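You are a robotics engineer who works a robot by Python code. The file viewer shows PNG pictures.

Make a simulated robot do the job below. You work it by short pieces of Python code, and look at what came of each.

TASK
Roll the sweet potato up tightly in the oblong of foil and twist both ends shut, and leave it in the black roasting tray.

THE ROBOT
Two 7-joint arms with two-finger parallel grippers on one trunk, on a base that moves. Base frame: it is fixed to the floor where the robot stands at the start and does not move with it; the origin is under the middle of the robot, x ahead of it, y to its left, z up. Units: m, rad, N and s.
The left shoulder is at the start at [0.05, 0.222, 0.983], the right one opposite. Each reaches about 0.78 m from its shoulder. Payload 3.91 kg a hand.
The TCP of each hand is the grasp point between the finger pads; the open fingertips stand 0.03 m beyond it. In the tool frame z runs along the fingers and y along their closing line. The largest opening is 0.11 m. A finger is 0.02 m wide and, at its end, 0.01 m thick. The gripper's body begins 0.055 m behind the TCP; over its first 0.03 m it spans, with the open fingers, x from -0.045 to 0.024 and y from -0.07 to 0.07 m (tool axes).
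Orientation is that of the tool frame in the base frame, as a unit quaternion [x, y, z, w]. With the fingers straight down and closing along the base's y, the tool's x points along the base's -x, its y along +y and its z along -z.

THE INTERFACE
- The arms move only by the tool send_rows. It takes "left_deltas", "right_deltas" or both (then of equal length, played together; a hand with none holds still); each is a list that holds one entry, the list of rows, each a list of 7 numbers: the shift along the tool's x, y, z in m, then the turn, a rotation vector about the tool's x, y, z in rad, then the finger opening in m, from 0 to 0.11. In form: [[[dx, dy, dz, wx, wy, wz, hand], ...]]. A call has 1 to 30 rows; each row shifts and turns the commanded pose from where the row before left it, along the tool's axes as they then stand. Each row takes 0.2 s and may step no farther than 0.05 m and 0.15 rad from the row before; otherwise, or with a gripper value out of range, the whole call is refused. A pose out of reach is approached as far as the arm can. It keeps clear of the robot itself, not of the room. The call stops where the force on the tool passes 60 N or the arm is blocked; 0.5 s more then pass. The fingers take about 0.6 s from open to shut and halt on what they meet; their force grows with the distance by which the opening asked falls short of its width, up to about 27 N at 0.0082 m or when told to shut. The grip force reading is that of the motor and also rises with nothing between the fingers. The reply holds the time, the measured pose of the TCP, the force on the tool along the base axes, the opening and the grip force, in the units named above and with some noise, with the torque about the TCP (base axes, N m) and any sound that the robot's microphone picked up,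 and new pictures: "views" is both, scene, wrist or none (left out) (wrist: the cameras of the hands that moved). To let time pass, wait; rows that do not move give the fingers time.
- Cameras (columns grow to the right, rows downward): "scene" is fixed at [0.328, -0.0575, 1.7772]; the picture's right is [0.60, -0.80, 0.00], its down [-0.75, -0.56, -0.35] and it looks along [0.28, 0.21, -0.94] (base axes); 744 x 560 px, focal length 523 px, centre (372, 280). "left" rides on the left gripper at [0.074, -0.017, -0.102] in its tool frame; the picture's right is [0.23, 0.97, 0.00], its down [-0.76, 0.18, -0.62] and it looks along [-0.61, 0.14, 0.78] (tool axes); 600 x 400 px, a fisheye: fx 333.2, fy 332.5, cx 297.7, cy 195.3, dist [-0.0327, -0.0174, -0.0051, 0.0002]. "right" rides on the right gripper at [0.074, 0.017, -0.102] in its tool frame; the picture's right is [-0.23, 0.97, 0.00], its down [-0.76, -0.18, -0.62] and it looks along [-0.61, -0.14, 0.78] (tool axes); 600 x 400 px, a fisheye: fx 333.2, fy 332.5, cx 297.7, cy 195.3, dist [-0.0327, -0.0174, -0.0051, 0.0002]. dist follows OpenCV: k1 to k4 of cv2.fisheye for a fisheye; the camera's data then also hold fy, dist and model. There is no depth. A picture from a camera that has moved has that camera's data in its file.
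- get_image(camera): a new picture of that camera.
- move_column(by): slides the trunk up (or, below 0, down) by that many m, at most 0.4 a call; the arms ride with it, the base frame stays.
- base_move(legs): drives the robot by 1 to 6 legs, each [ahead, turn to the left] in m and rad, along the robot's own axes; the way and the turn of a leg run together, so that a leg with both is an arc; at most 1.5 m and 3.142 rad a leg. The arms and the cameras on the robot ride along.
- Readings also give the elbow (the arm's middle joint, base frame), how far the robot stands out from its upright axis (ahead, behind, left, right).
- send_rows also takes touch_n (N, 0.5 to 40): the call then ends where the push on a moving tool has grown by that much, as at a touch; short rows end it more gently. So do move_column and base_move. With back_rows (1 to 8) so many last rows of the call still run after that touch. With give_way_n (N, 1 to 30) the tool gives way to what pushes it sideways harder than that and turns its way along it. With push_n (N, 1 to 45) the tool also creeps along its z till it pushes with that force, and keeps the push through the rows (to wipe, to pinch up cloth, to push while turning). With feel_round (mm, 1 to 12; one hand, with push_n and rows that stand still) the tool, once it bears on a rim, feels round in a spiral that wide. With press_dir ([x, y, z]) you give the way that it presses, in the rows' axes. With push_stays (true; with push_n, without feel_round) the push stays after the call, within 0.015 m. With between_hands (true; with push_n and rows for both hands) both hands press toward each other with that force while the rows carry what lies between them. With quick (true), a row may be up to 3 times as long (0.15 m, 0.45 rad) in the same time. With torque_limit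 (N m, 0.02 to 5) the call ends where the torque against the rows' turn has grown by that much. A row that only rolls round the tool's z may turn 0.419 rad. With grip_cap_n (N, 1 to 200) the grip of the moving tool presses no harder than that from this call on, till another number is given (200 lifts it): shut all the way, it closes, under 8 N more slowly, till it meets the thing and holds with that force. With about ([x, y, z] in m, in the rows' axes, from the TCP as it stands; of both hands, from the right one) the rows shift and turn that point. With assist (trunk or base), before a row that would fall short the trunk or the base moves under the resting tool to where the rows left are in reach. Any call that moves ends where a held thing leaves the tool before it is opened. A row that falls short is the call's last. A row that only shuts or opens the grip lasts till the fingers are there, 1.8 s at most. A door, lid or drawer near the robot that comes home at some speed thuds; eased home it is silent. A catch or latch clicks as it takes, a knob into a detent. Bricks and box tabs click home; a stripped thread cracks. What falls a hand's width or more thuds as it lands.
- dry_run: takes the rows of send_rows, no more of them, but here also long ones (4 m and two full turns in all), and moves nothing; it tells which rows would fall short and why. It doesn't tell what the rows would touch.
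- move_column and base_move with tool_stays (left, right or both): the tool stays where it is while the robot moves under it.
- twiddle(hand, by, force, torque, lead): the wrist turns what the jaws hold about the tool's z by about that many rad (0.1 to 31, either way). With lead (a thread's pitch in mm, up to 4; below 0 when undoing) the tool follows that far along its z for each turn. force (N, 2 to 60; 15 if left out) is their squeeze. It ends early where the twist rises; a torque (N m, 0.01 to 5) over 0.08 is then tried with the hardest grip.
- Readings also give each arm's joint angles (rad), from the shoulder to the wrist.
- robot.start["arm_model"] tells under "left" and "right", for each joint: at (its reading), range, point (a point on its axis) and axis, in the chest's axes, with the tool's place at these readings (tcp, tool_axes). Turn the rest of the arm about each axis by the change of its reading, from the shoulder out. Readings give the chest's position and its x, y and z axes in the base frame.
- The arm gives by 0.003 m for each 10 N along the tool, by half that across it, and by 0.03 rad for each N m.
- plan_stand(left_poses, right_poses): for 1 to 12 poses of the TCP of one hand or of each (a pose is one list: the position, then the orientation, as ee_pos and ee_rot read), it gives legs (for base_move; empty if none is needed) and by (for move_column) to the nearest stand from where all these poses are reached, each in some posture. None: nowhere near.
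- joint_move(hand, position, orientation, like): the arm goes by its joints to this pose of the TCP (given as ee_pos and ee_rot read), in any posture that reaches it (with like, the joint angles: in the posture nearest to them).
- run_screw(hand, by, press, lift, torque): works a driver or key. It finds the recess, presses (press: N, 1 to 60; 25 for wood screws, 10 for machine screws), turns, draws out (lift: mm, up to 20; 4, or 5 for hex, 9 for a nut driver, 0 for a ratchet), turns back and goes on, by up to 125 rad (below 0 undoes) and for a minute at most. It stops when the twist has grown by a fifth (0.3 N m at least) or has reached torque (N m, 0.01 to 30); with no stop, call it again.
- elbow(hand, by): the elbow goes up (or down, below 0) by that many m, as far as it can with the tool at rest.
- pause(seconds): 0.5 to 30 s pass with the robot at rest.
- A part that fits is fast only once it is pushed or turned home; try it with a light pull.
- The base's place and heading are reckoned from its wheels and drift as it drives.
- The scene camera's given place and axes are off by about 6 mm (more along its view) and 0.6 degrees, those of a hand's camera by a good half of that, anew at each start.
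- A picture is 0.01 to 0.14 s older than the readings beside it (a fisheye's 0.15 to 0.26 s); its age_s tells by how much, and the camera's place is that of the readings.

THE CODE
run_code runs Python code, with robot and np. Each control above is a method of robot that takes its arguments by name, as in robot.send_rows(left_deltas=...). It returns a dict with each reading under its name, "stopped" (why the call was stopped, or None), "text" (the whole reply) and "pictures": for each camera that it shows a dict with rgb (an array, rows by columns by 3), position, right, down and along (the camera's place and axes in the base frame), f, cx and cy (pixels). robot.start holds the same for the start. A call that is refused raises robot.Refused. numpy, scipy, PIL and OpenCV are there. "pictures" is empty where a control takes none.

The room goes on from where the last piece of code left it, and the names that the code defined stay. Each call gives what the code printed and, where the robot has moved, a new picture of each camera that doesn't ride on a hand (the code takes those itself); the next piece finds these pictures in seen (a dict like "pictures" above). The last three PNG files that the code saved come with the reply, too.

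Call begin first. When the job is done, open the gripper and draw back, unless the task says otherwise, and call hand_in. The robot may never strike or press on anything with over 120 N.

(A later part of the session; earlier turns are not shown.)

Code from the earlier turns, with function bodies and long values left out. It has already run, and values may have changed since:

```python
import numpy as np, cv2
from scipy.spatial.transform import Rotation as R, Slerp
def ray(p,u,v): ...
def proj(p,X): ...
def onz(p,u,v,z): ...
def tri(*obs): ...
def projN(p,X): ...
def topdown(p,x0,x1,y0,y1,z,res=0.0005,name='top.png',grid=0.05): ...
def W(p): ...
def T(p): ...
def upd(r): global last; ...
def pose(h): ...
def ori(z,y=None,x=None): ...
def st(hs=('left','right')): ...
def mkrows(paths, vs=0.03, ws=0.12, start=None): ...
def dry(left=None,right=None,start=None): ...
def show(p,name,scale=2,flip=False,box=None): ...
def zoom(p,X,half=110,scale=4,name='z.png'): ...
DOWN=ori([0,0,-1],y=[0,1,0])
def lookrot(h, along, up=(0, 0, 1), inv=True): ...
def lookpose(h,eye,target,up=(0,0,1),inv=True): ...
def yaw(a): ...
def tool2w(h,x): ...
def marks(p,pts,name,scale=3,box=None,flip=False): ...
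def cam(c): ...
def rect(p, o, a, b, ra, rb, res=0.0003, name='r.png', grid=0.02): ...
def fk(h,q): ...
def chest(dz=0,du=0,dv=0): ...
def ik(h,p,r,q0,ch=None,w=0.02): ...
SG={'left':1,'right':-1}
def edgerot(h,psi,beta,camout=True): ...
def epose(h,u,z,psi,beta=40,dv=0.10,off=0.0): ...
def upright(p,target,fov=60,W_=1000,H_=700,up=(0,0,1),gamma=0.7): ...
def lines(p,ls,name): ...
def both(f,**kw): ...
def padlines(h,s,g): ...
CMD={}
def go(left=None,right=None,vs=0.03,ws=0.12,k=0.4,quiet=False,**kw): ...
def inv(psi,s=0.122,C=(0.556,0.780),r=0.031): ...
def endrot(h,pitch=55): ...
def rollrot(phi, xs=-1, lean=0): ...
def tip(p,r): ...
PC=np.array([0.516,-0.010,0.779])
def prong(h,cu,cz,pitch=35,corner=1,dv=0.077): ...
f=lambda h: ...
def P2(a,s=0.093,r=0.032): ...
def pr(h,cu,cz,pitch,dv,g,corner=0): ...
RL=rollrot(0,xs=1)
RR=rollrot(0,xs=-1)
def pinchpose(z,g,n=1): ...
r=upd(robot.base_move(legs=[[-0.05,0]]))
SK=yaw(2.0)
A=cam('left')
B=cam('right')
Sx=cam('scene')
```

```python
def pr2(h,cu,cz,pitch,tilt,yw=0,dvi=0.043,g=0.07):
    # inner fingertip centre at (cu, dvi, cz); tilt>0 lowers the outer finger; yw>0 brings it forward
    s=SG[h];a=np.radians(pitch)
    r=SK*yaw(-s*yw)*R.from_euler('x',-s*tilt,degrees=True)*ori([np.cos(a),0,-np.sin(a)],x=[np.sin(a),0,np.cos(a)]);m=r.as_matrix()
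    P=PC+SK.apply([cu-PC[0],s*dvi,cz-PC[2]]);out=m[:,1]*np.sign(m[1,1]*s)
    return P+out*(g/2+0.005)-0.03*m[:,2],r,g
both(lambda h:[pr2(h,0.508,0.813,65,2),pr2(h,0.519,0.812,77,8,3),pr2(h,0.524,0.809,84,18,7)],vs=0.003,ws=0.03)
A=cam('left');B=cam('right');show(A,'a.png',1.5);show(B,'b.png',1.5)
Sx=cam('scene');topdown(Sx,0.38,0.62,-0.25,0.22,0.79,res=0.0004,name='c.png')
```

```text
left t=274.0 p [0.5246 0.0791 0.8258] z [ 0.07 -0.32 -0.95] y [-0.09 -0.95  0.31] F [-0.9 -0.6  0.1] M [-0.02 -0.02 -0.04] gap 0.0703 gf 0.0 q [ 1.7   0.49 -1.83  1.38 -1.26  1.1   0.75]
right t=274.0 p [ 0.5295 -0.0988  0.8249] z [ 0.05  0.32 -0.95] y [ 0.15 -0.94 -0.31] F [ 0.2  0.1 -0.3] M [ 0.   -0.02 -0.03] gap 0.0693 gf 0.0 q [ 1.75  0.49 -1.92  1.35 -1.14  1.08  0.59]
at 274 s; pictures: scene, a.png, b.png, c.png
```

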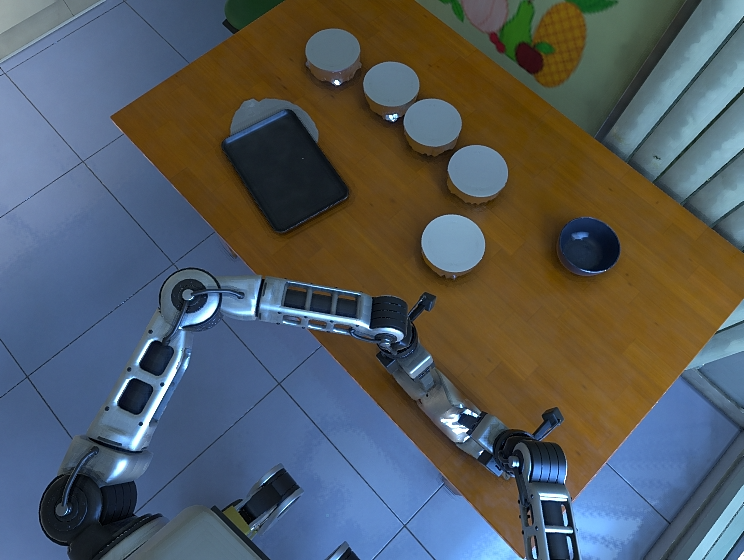

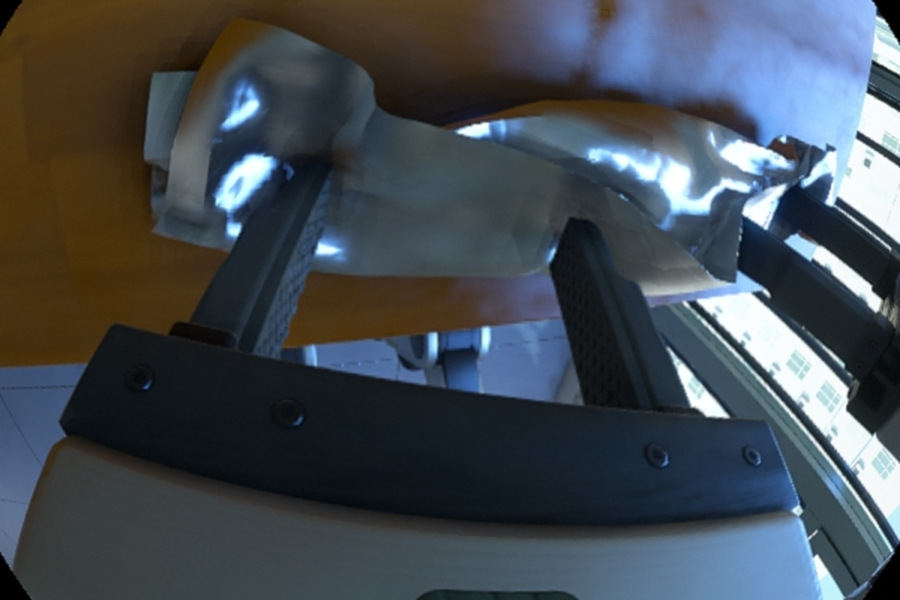

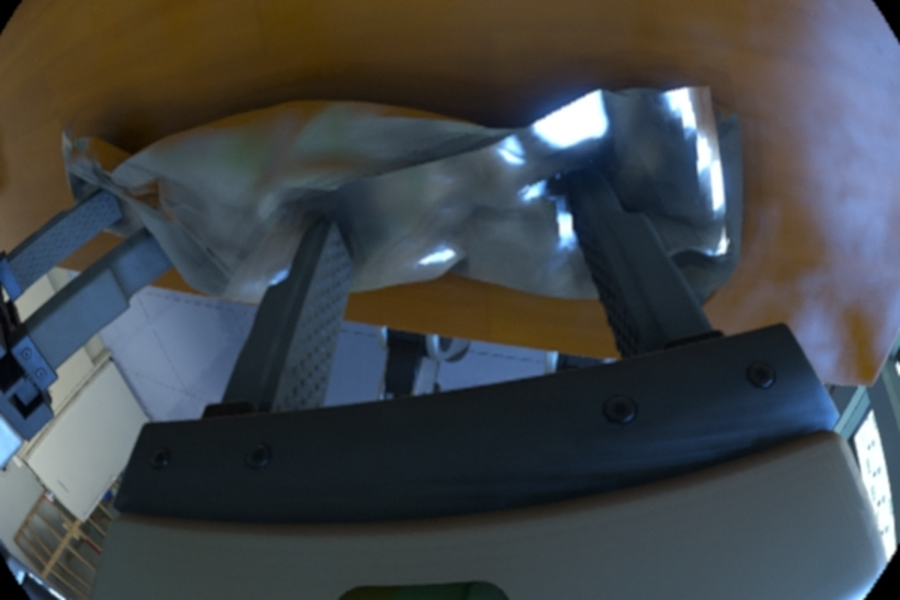

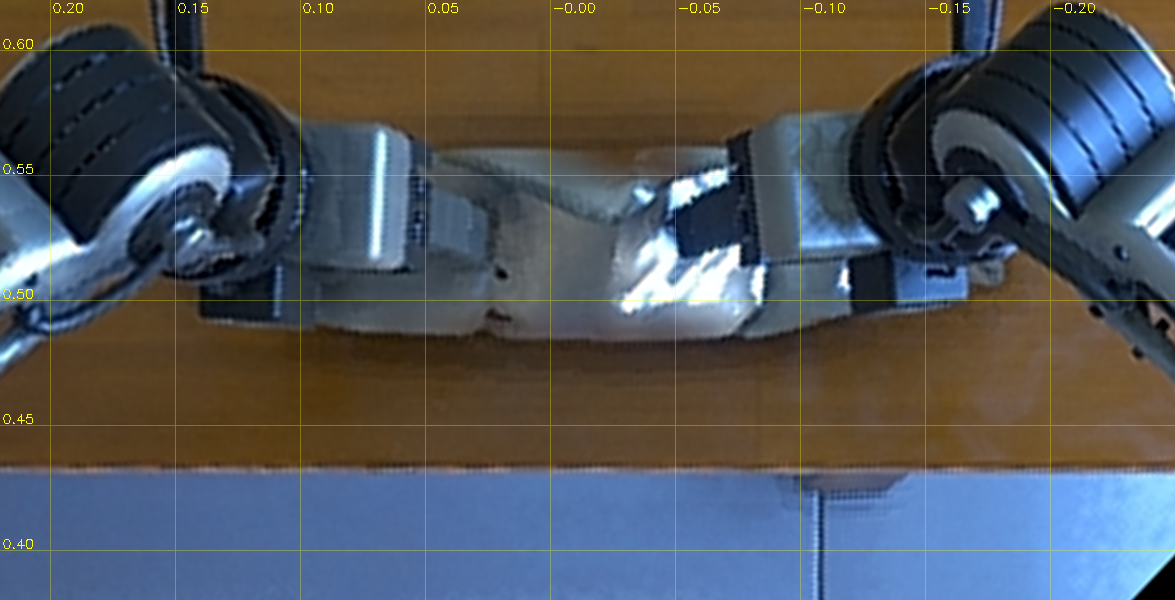

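```python
both(lambda h:[pr2(h,0.528,0.807,88,26,12)],vs=0.003,ws=0.03)
go(right=[pr2('right',0.528,0.85,88,20,10),([0.50,-0.16,0.91],yaw(135)*DOWN,0.09),(*tip([0.515,-0.125,0.85],RR),0.09)],vs=0.012,ws=0.12)
A=cam('left');B=cam('right');show(A,'a.png',1.5);lines(upright(B,[0.515,-0.08,0.78],70),[],'b.png')
topdown(B,0.42,0.60,-0.21,0.06,0.785,res=0.0003,name='c.png',grid=0.02)
```

```text
left t=275.8 p [0.5319 0.0825 0.817 ] z [-0.04 -0.44 -0.9 ] y [-0.15 -0.89  0.44] F [ 0.  -0.7 -0.3] M [ 0.04 -0.02 -0.01] gap 0.0703 gf 0.0 q [ 1.59  0.47 -1.74  1.2  -1.1   1.18  0.46]
right t=275.8 p [ 0.539  -0.1011  0.8158] z [-0.07  0.44 -0.9 ] y [ 0.22 -0.87 -0.44] F [0.1 0.3 0.4] M [ 0.03  0.01 -0.01] gap 0.0693 gf 0.1 q [ 1.63  0.47 -1.82  1.13 -0.99  1.2   0.29]
right t=280.4 p [ 0.5145 -0.1251  0.8803] z [ 0. -0. -1.] y [-1. -0. -0.] F [ 0.3 -0.5 -0.1] M [-0.04 -0.01  0.01] gap 0.0898 gf 0.0 q [ 2.05  0.33 -2.22  1.32 -0.99  1.27  2.32]
at 280 s; pictures: scene, a.png, b.png, c.png
```

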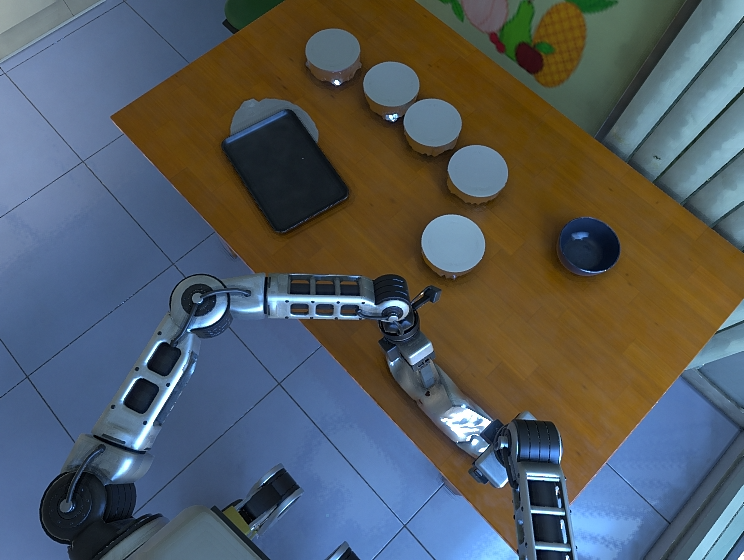

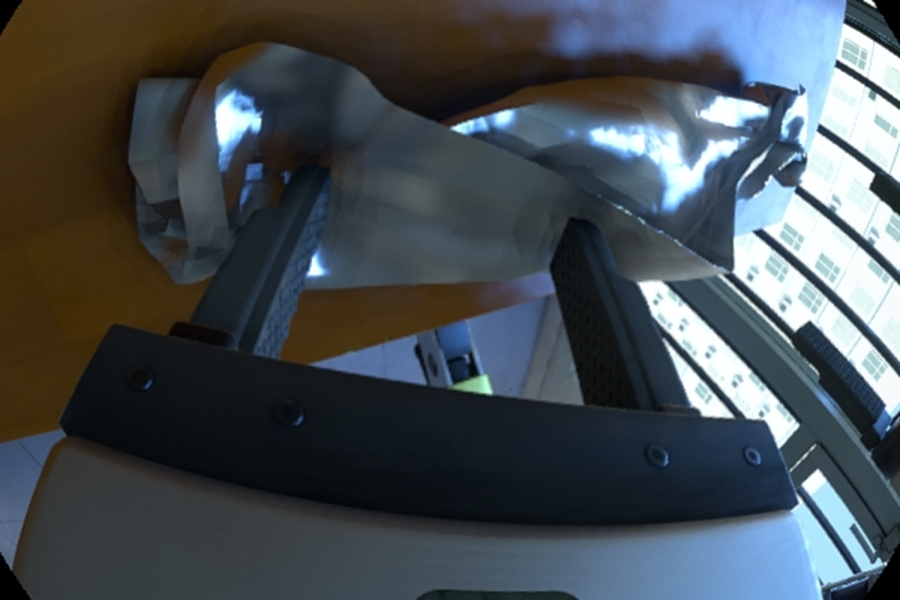

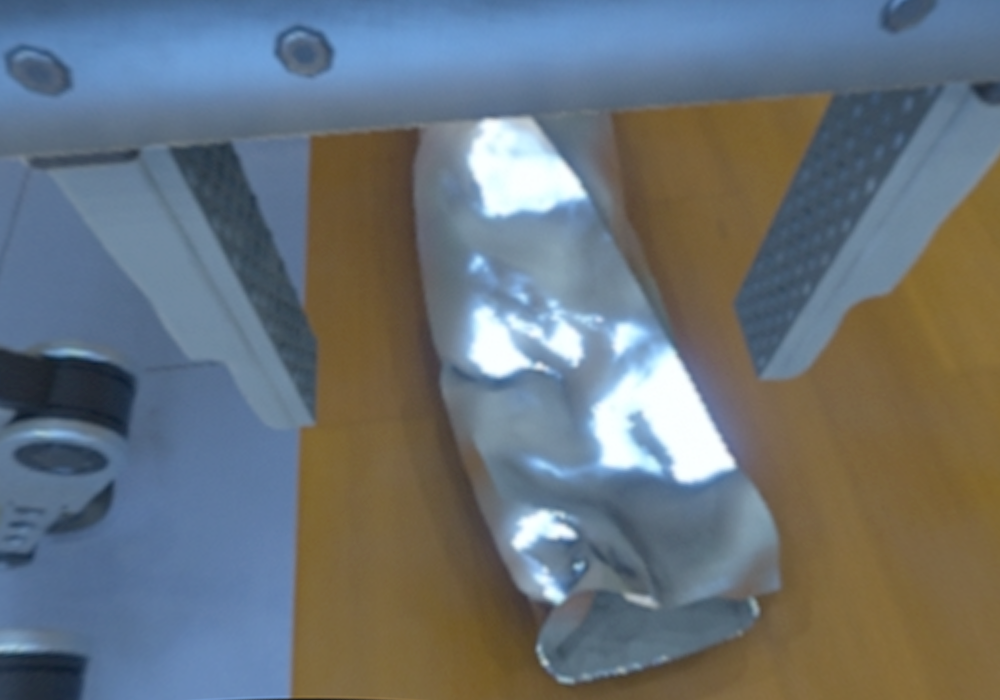

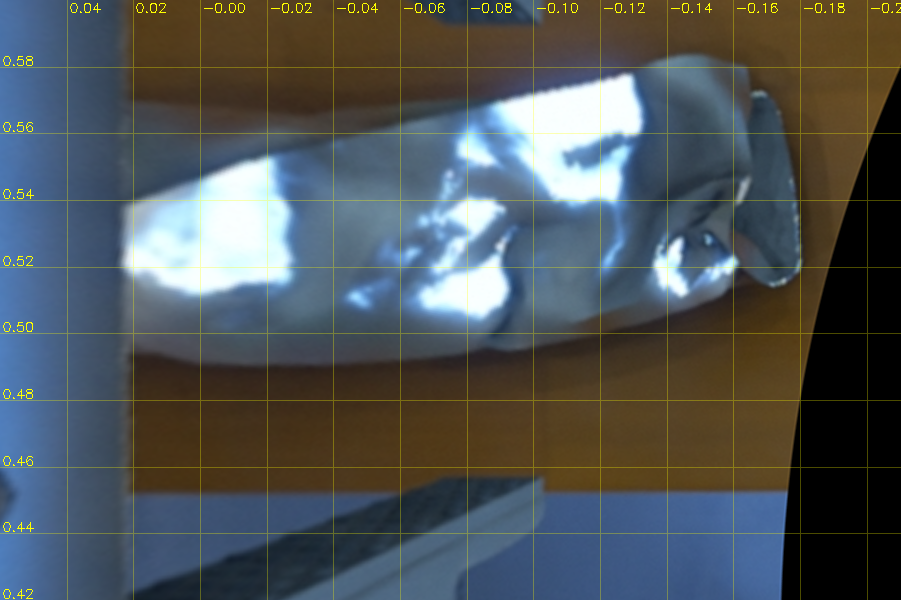

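```python
go(right=[(*tip([0.5245,-0.113,0.81],RR),0.075),(*tip([0.5245,-0.113,0.7555],RR),0.075)],vs=0.005)
B=cam('right');lines(upright(B,[0.525,-0.11,0.77],60),[],'a.png')
go(right=[(*tip([0.529,-0.113,0.7555],RR),0.010,12)],vs=0.005)
B=cam('right');lines(upright(B,[0.525,-0.11,0.77],60),[],'b.png')
A=cam('left');show(A,'c.png',1.5)
```

```text
right t=284.9 p [ 0.5246 -0.1129  0.7844] z [ 0. -0. -1.] y [-1. -0. -0.] F [-0.8  0.7  0.5] M [ 0.03 -0.01  0.  ] gap 0.0745 gf 0.0 q [ 1.83  0.28 -2.2   1.24 -1.12  1.15  2.35]
right t=289.7 p [ 0.5297 -0.1133  0.7862] z [ 0.01  0.   -1.  ] y [-1.   -0.   -0.01] F [-0.1  0.7 -0.2] M [0.01 0.   0.  ] gap 0.0081 gf 1.0 q [ 1.82  0.27 -2.2   1.22 -1.12  1.15  2.34]
at 290 s; pictures: scene, a.png, b.png, c.png
```

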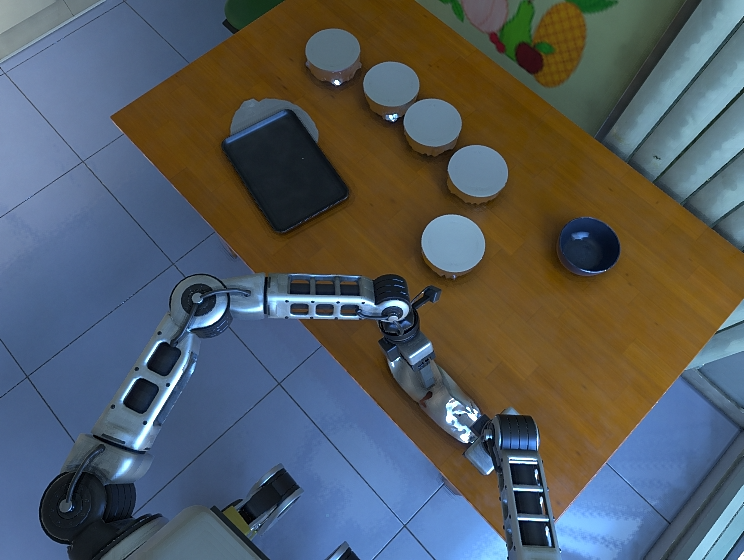

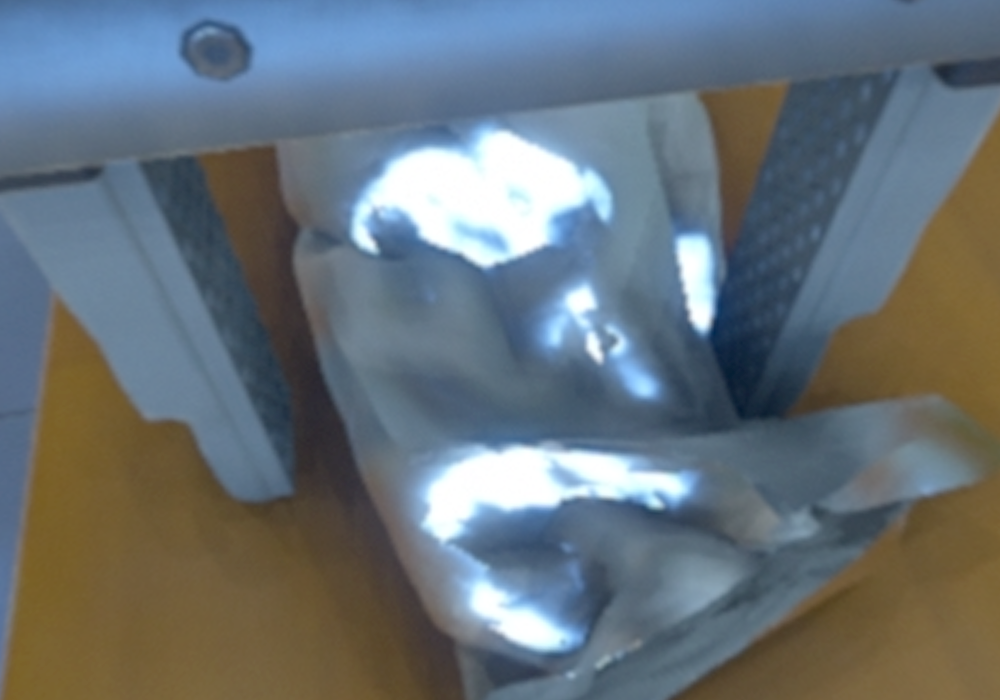

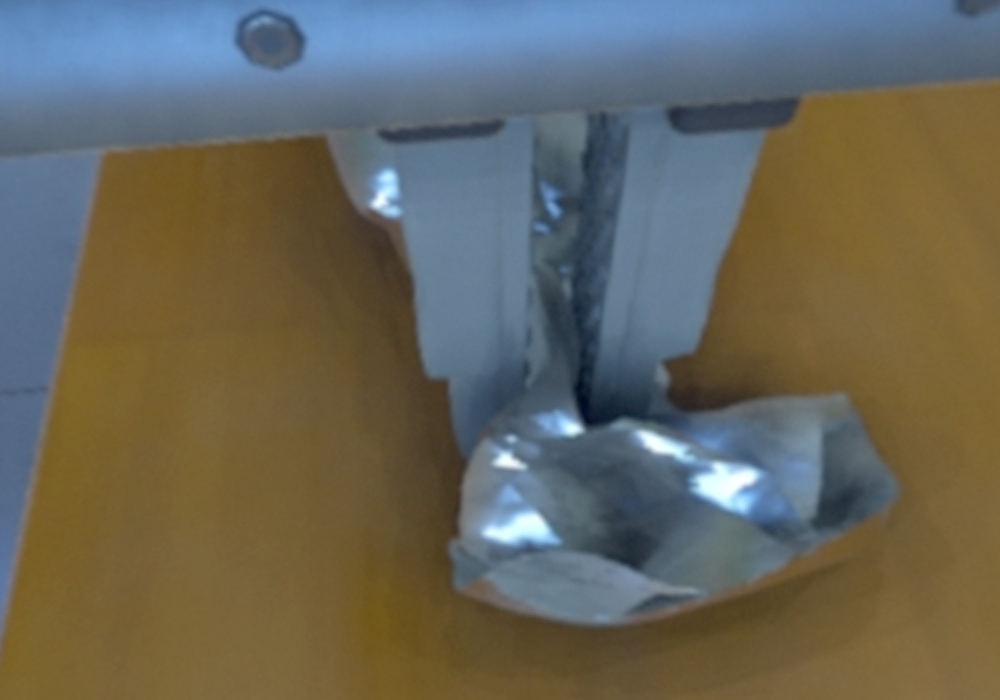

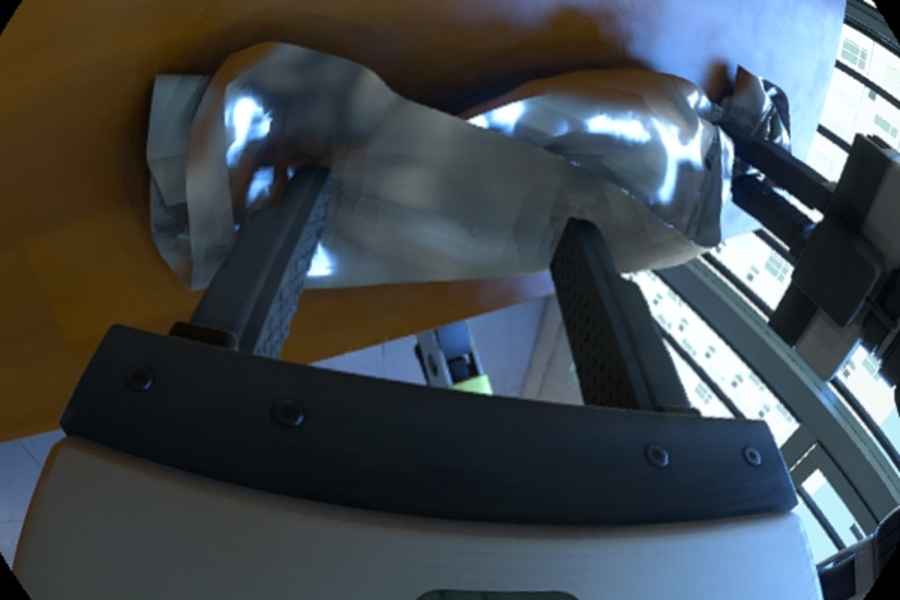

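```python
go(left=[pr2('left',0.528,0.85,88,20,10),([0.50,0.14,0.91],yaw(225)*DOWN,0.09),(*tip([0.515,0.105,0.85],RL),0.09)],vs=0.012,ws=0.12)
A=cam('left');lines(upright(A,[0.515,0.06,0.78],70),[],'a.png')
topdown(A,0.42,0.60,-0.08,0.19,0.78,res=0.0003,name='b.png',grid=0.02)
Sx=cam('scene');zoom(Sx,[0.52,-0.01,0.78],half=90,scale=6,name='c.png')
```

```text
left t=294.2 p [0.5155 0.1049 0.8825] z [ 0.  0. -1.] y [1. 0. 0.] F [ 0.4 -0.  -0.1] M [ 0.01 -0.01 -0.02] gap 0.0904 gf 0.1 q [ 1.97  0.32 -2.07  1.3  -1.1   1.35  2.4 ]
zoom box (351, 313, 531, 493) scale 6
at 294 s; pictures: scene, a.png, b.png, c.png
```

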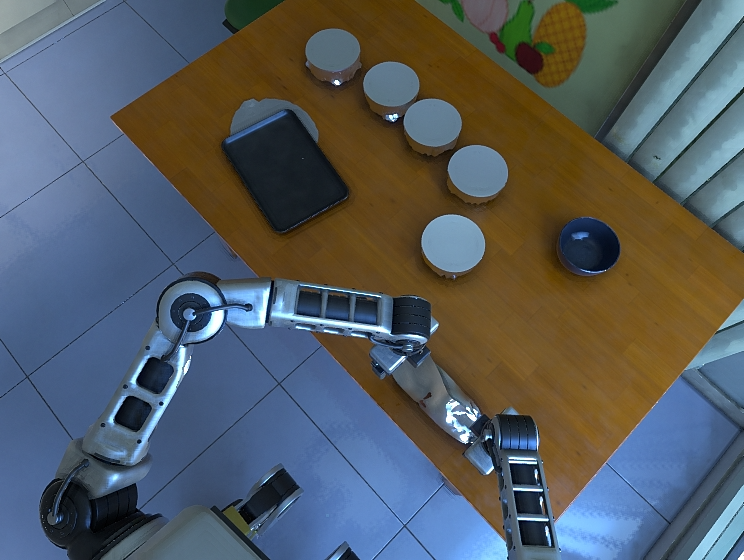

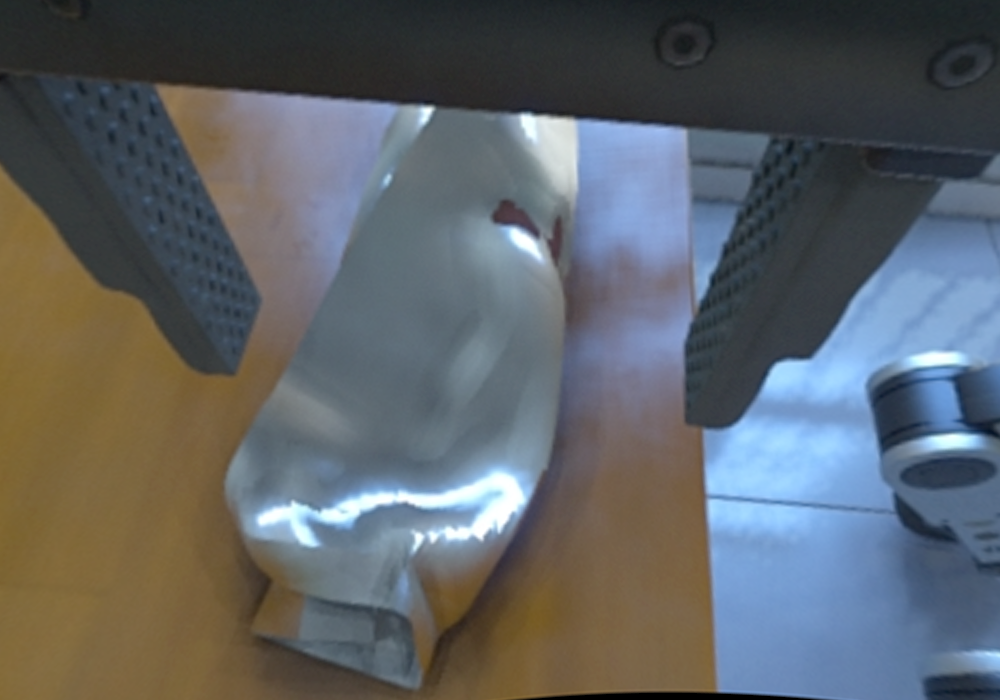

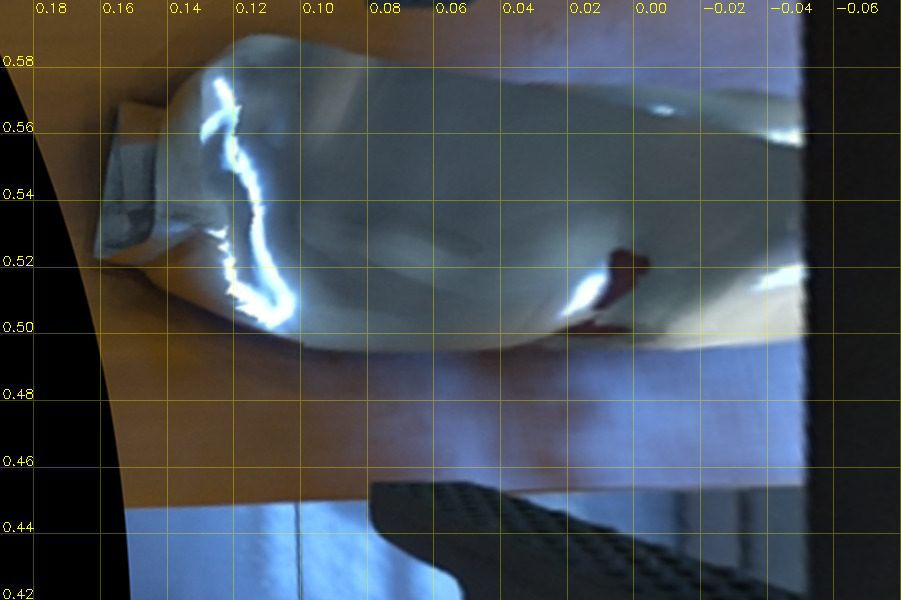

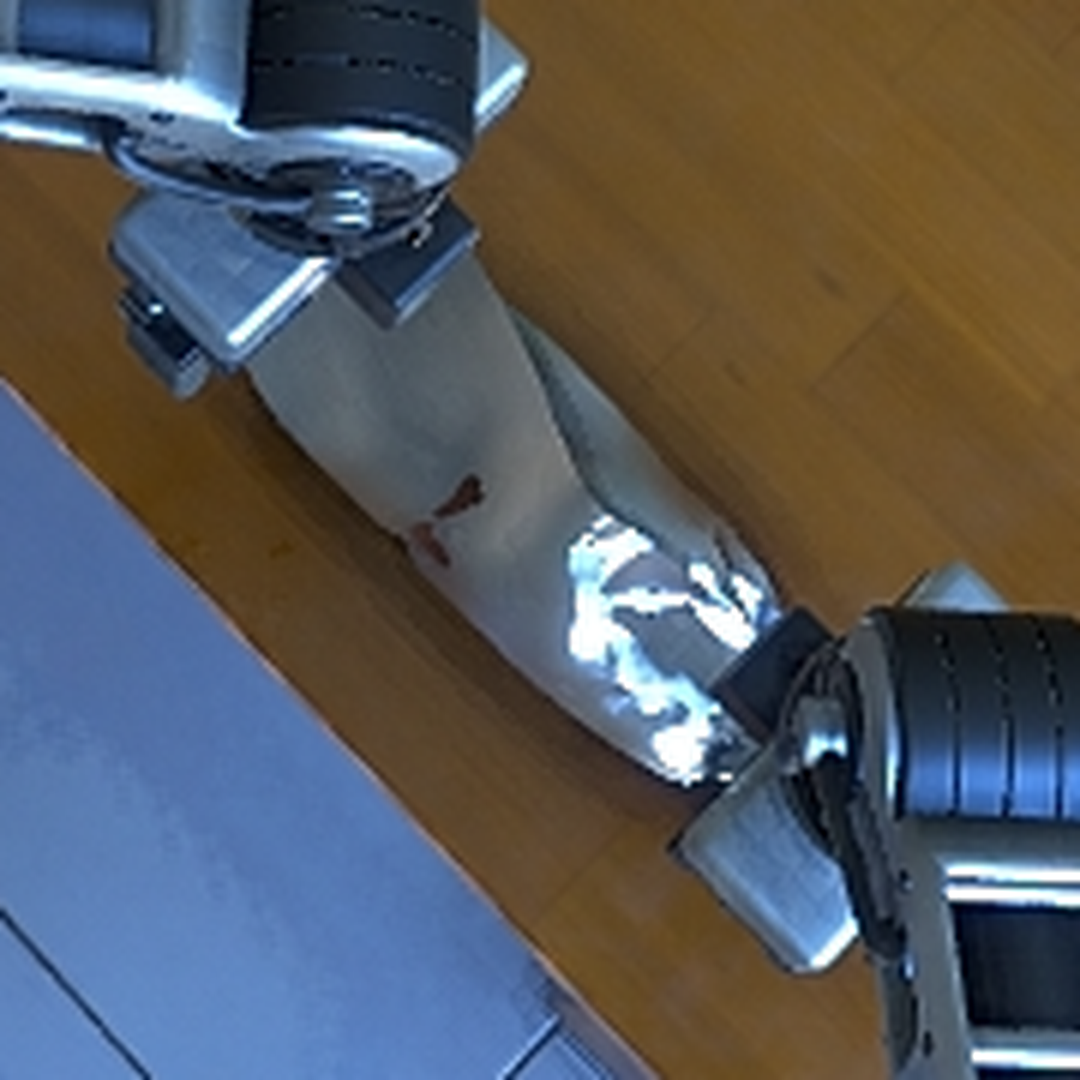

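```python
go(left=[(*tip([0.529,0.093,0.82],RL),0.084),(*tip([0.529,0.093,0.7555],RL),0.084)],vs=0.005)
A=cam('left');lines(upright(A,[0.53,0.09,0.77],60),[],'a.png')
go(left=[(*tip([0.532,0.093,0.7555],RL),0.010,12)],vs=0.005)
A=cam('left');lines(upright(A,[0.53,0.09,0.77],60),[],'b.png')
Sx=cam('scene');zoom(Sx,[0.52,-0.01,0.78],half=90,scale=6,name='c.png')
```

```text
left t=298.7 p [0.5293 0.0918 0.7844] z [ 0.  0. -1.] y [ 1. -0.  0.] F [-0.1  0.3  0.6] M [0.   0.   0.02] gap 0.0846 gf 0.1 q [ 1.77  0.24 -2.12  1.19 -1.18  1.2   2.39]
left t=308.6 p [0.5322 0.091  0.784 ] z [-0.  0. -1.] y [ 1.   -0.01 -0.  ] F [-0.5 -1.1 -0.1] M [-0.03  0.02  0.02] gap 0.0076 gf 1.8 q [ 1.77  0.24 -2.12  1.17 -1.18  1.21  2.38]
zoom box (351, 313, 531, 493) scale 6
at 309 s; pictures: scene, a.png, b.png, c.png
```

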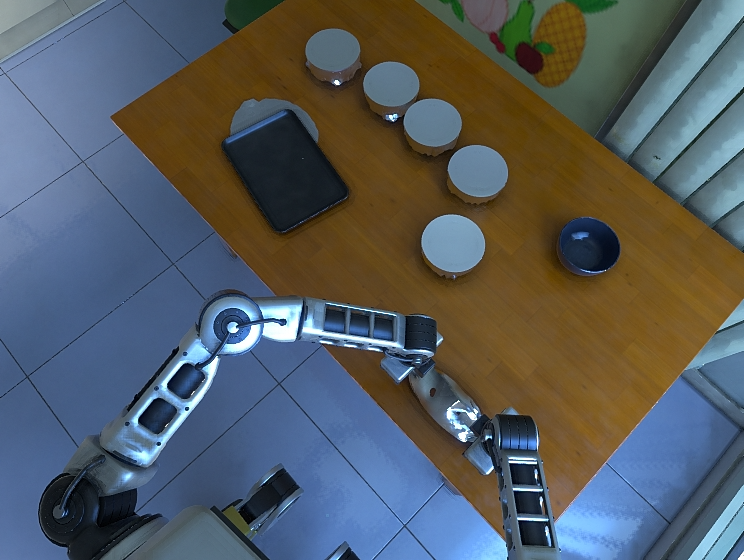

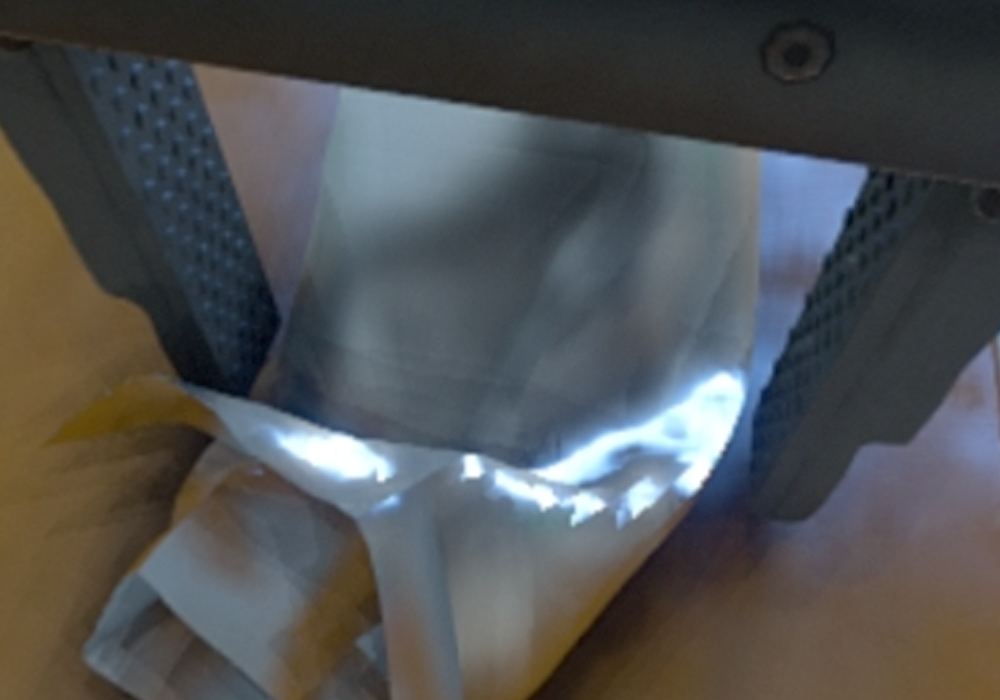

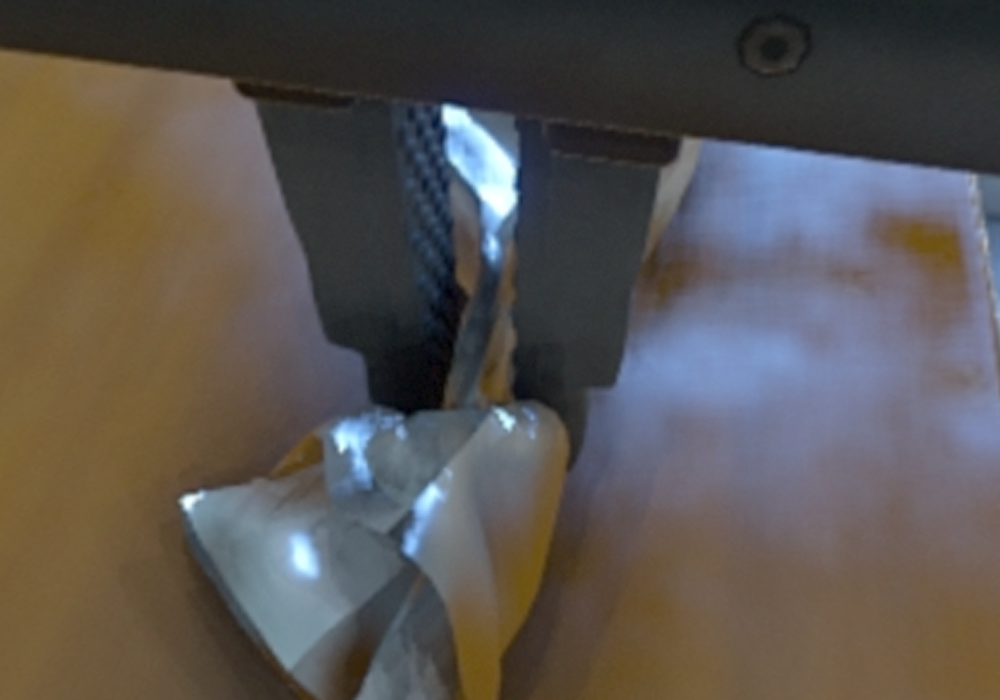

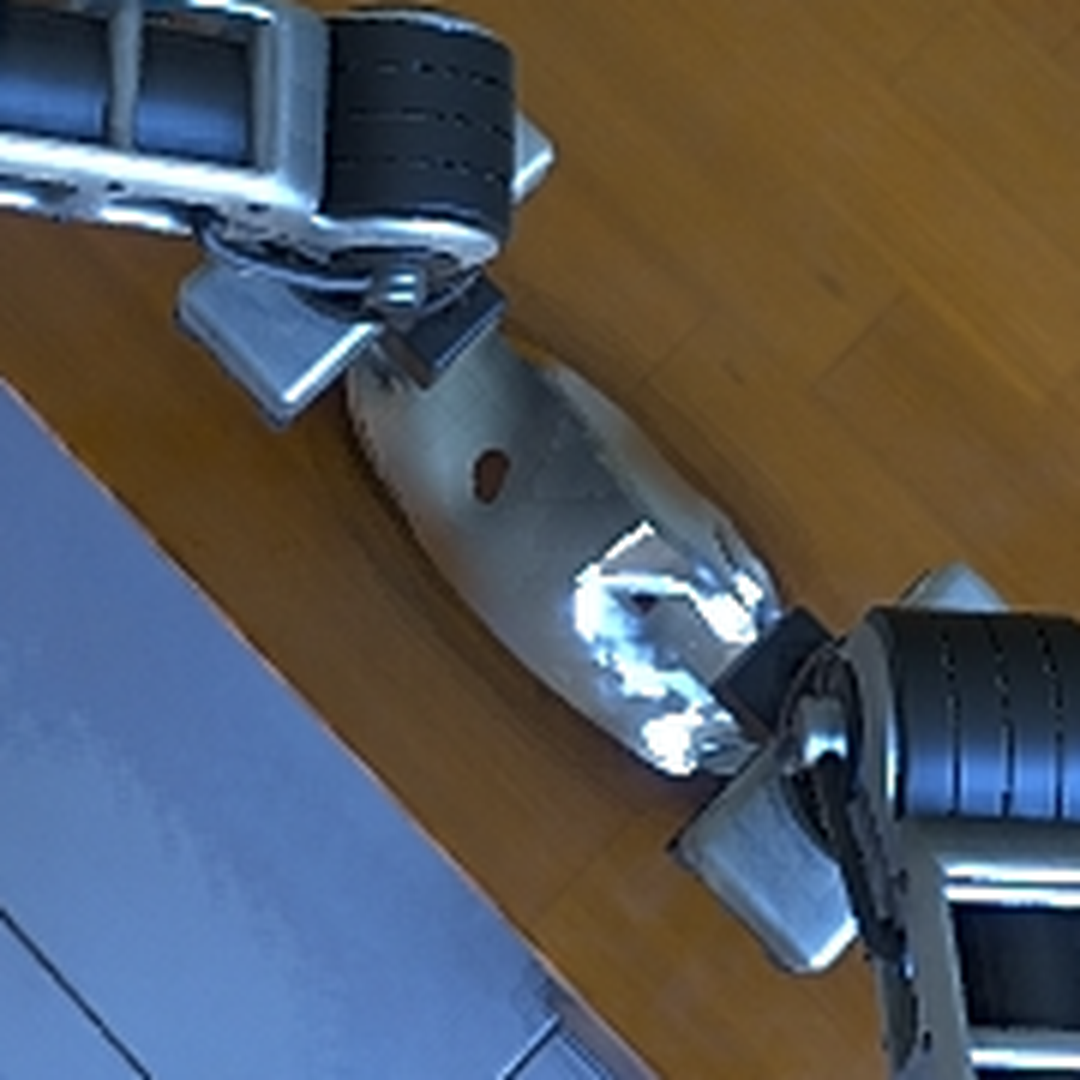

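```python
go(left=[(None,None,0.045,4),(*tip([0.532,0.093,0.84],RL),0.045),([0.53,0.22,0.88],endrot('left',60),0.11)],right=[(None,None,0.045,4),(*tip([0.529,-0.113,0.84],RR),0.045),([0.53,-0.24,0.88],endrot('right',60),0.11)],vs=0.012)
go(left=([0.53,0.22,0.82],endrot('left',55),0.11),right=([0.53,-0.24,0.82],endrot('right',55),0.11))
A=cam('left');B=cam('right')
lines(upright(A,[0.53,0.10,0.77],40),[],'a.png');lines(upright(B,[0.53,-0.12,0.77],40),[],'b.png')
Sx=cam('scene');topdown(Sx,0.42,0.62,-0.22,0.20,0.775,res=0.00035,name='c.png',grid=0.02)
```

```text
left t=314.5 p [0.5312 0.2198 0.8791] z [ 0.   -0.5  -0.87] y [1.   0.   0.01] F [-0.6  0.3 -0.5] M [ 0.01 -0.03  0.01] gap 0.1099 gf 0.0 q [ 1.79  0.79 -1.89  1.26 -0.88  1.26  1.91]
right t=314.5 p [ 0.5316 -0.2396  0.8787] z [ 0.    0.5  -0.87] y [-1. -0. -0.] F [ 0.5 -0.6  0. ] M [-0.    0.02  0.  ] gap 0.1095 gf 0.1 q [ 1.82  0.79 -1.95  1.21 -0.83  1.28  1.83]
left t=315.6 p [0.5298 0.2221 0.8192] z [-0.   -0.57 -0.82] y [ 1.  0. -0.] F [ 0.1 -0.3  0.3] M [-0.03 -0.02 -0.01] gap 0.1099 gf 0.1 q [ 1.63  0.8  -1.86  1.22 -0.83  1.17  1.78]
right t=315.6 p [ 0.5302 -0.2388  0.8187] z [-0.    0.57 -0.82] y [-1. -0.  0.] F [ 0.8 -0.2 -0.2] M [ 0.01 -0.01  0.  ] gap 0.1095 gf 0.1 q [ 1.66  0.8  -1.92  1.18 -0.78  1.18  1.71]
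at 316 s; pictures: scene, a.png, b.png, c.png
```

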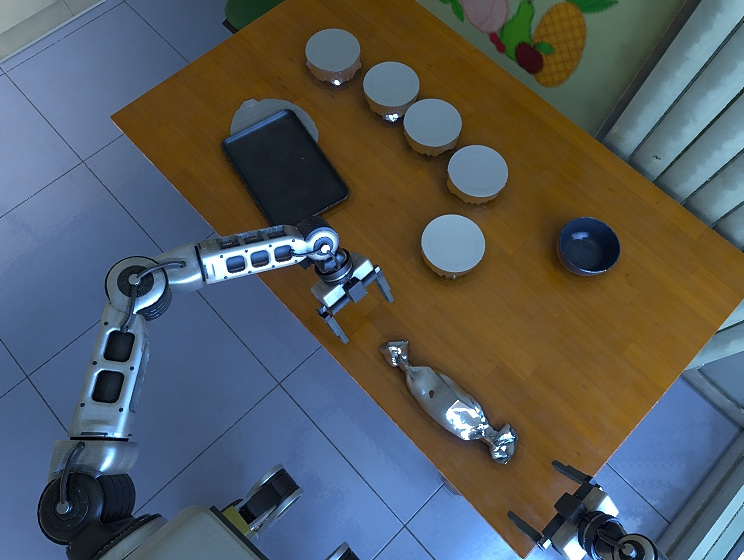

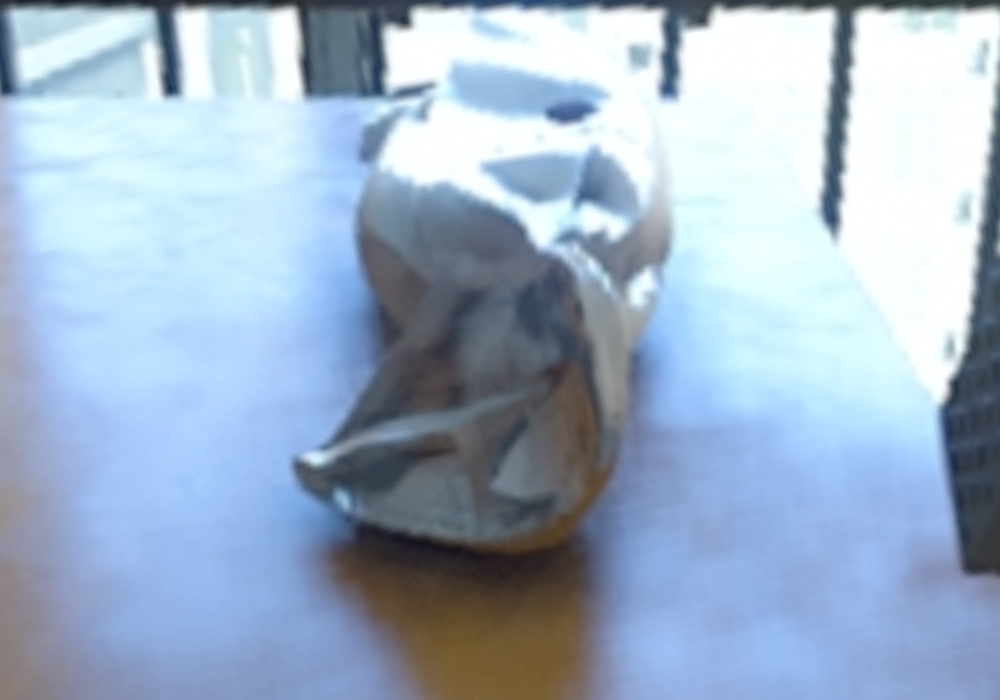

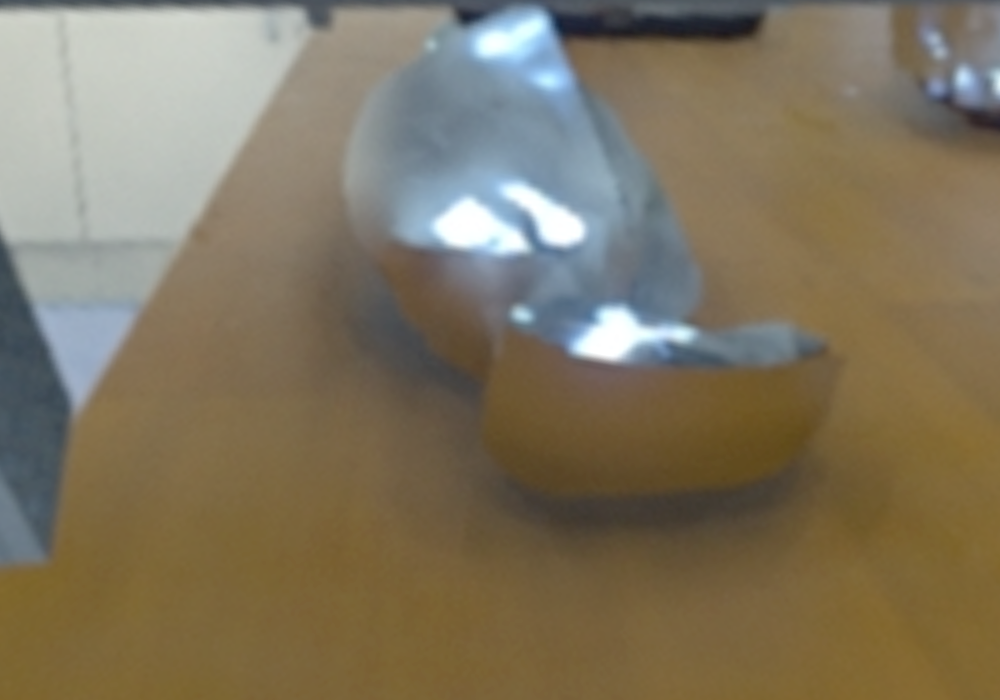

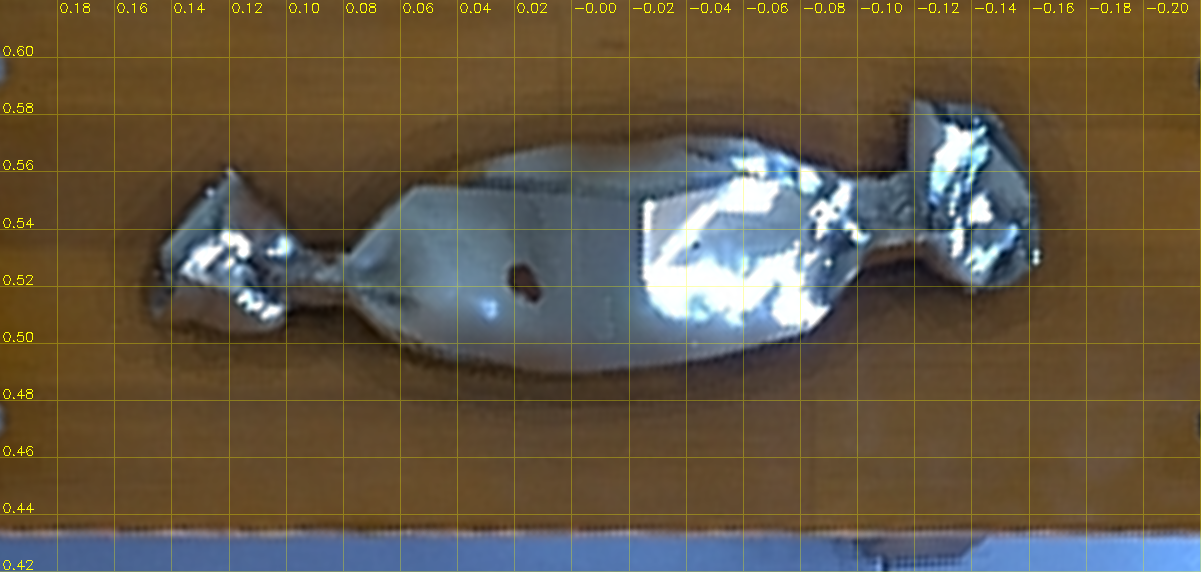

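```python
def gpose(c,r,beyond=0.016): return np.array(c,float)-(0.03-beyond)*r.as_matrix()[:,2],r
RH=yaw(4)*rollrot(0,xs=1,lean=18)
c0=np.array([0.534,-0.010,0.780])
go(right=([0.50,-0.29,0.90],endrot('right',50),0.11),left=([0.53,0.17,0.90],endrot('left',65),0.11))
go(left=[(*gpose(c0+[0,0.025,0.085],RH),0.11)],vs=0.02)
A=cam('left');topdown(A,0.44,0.62,-0.14,0.10,0.78,res=0.0003,name='a.png',grid=0.02)
go(left=[(*gpose(c0,RH),0.11)],vs=0.01)
go(left=[(None,None,0.08,2),(None,None,0.05,4)],grip_cap_n=14)
A=cam('left');show(A,'b.png',1.5)
```

```text
left t=316.9 p [0.5292 0.1701 0.8983] z [ 0.   -0.42 -0.91] y [1. 0. 0.] F [0.9 0.1 0. ] M [-0.    0.02 -0.03] gap 0.1099 gf 0.0 q [ 1.88  0.67 -1.93  1.31 -0.91  1.24  2.07]
right t=316.9 p [ 0.5005 -0.2906  0.9013] z [ 0.    0.65 -0.76] y [-1.  0. -0.] F [ 0.4 -0.4 -0.4] M [ 0.03  0.02 -0.03] gap 0.1095 gf 0.1 q [ 1.8   0.99 -1.86  1.25 -0.73  1.38  1.71]
left t=319.1 p [0.5327 0.0208 0.8766] z [ 0.02 -0.31 -0.95] y [ 1.    0.07 -0.  ] F [ 0.2 -0.9  0.2] M [ 0.    0.   -0.03] gap 0.1099 gf 0.1 q [ 1.86  0.26 -1.96  1.18 -0.98  1.15  2.42]
left t=321.2 p [ 0.5323 -0.0057  0.7937] z [ 0.02 -0.31 -0.95] y [ 1.    0.07 -0.  ] F [ 0.2 -0.4  0. ] M [-0.01 -0.    0.02] gap 0.1099 gf 0.1 q [ 1.7   0.16 -2.01  1.11 -1.04  1.02  2.42]
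left t=324.2 p [ 0.5326 -0.0062  0.7936] z [ 0.02 -0.31 -0.95] y [ 1.    0.07 -0.  ] F [-0.1  0.7 -0.1] M [ 0.03 -0.01  0.02] gap 0.065 gf 11.5 q [ 1.7   0.16 -2.01  1.11 -1.04  1.02  2.42]
at 325 s; pictures: scene, a.png, b.png
```

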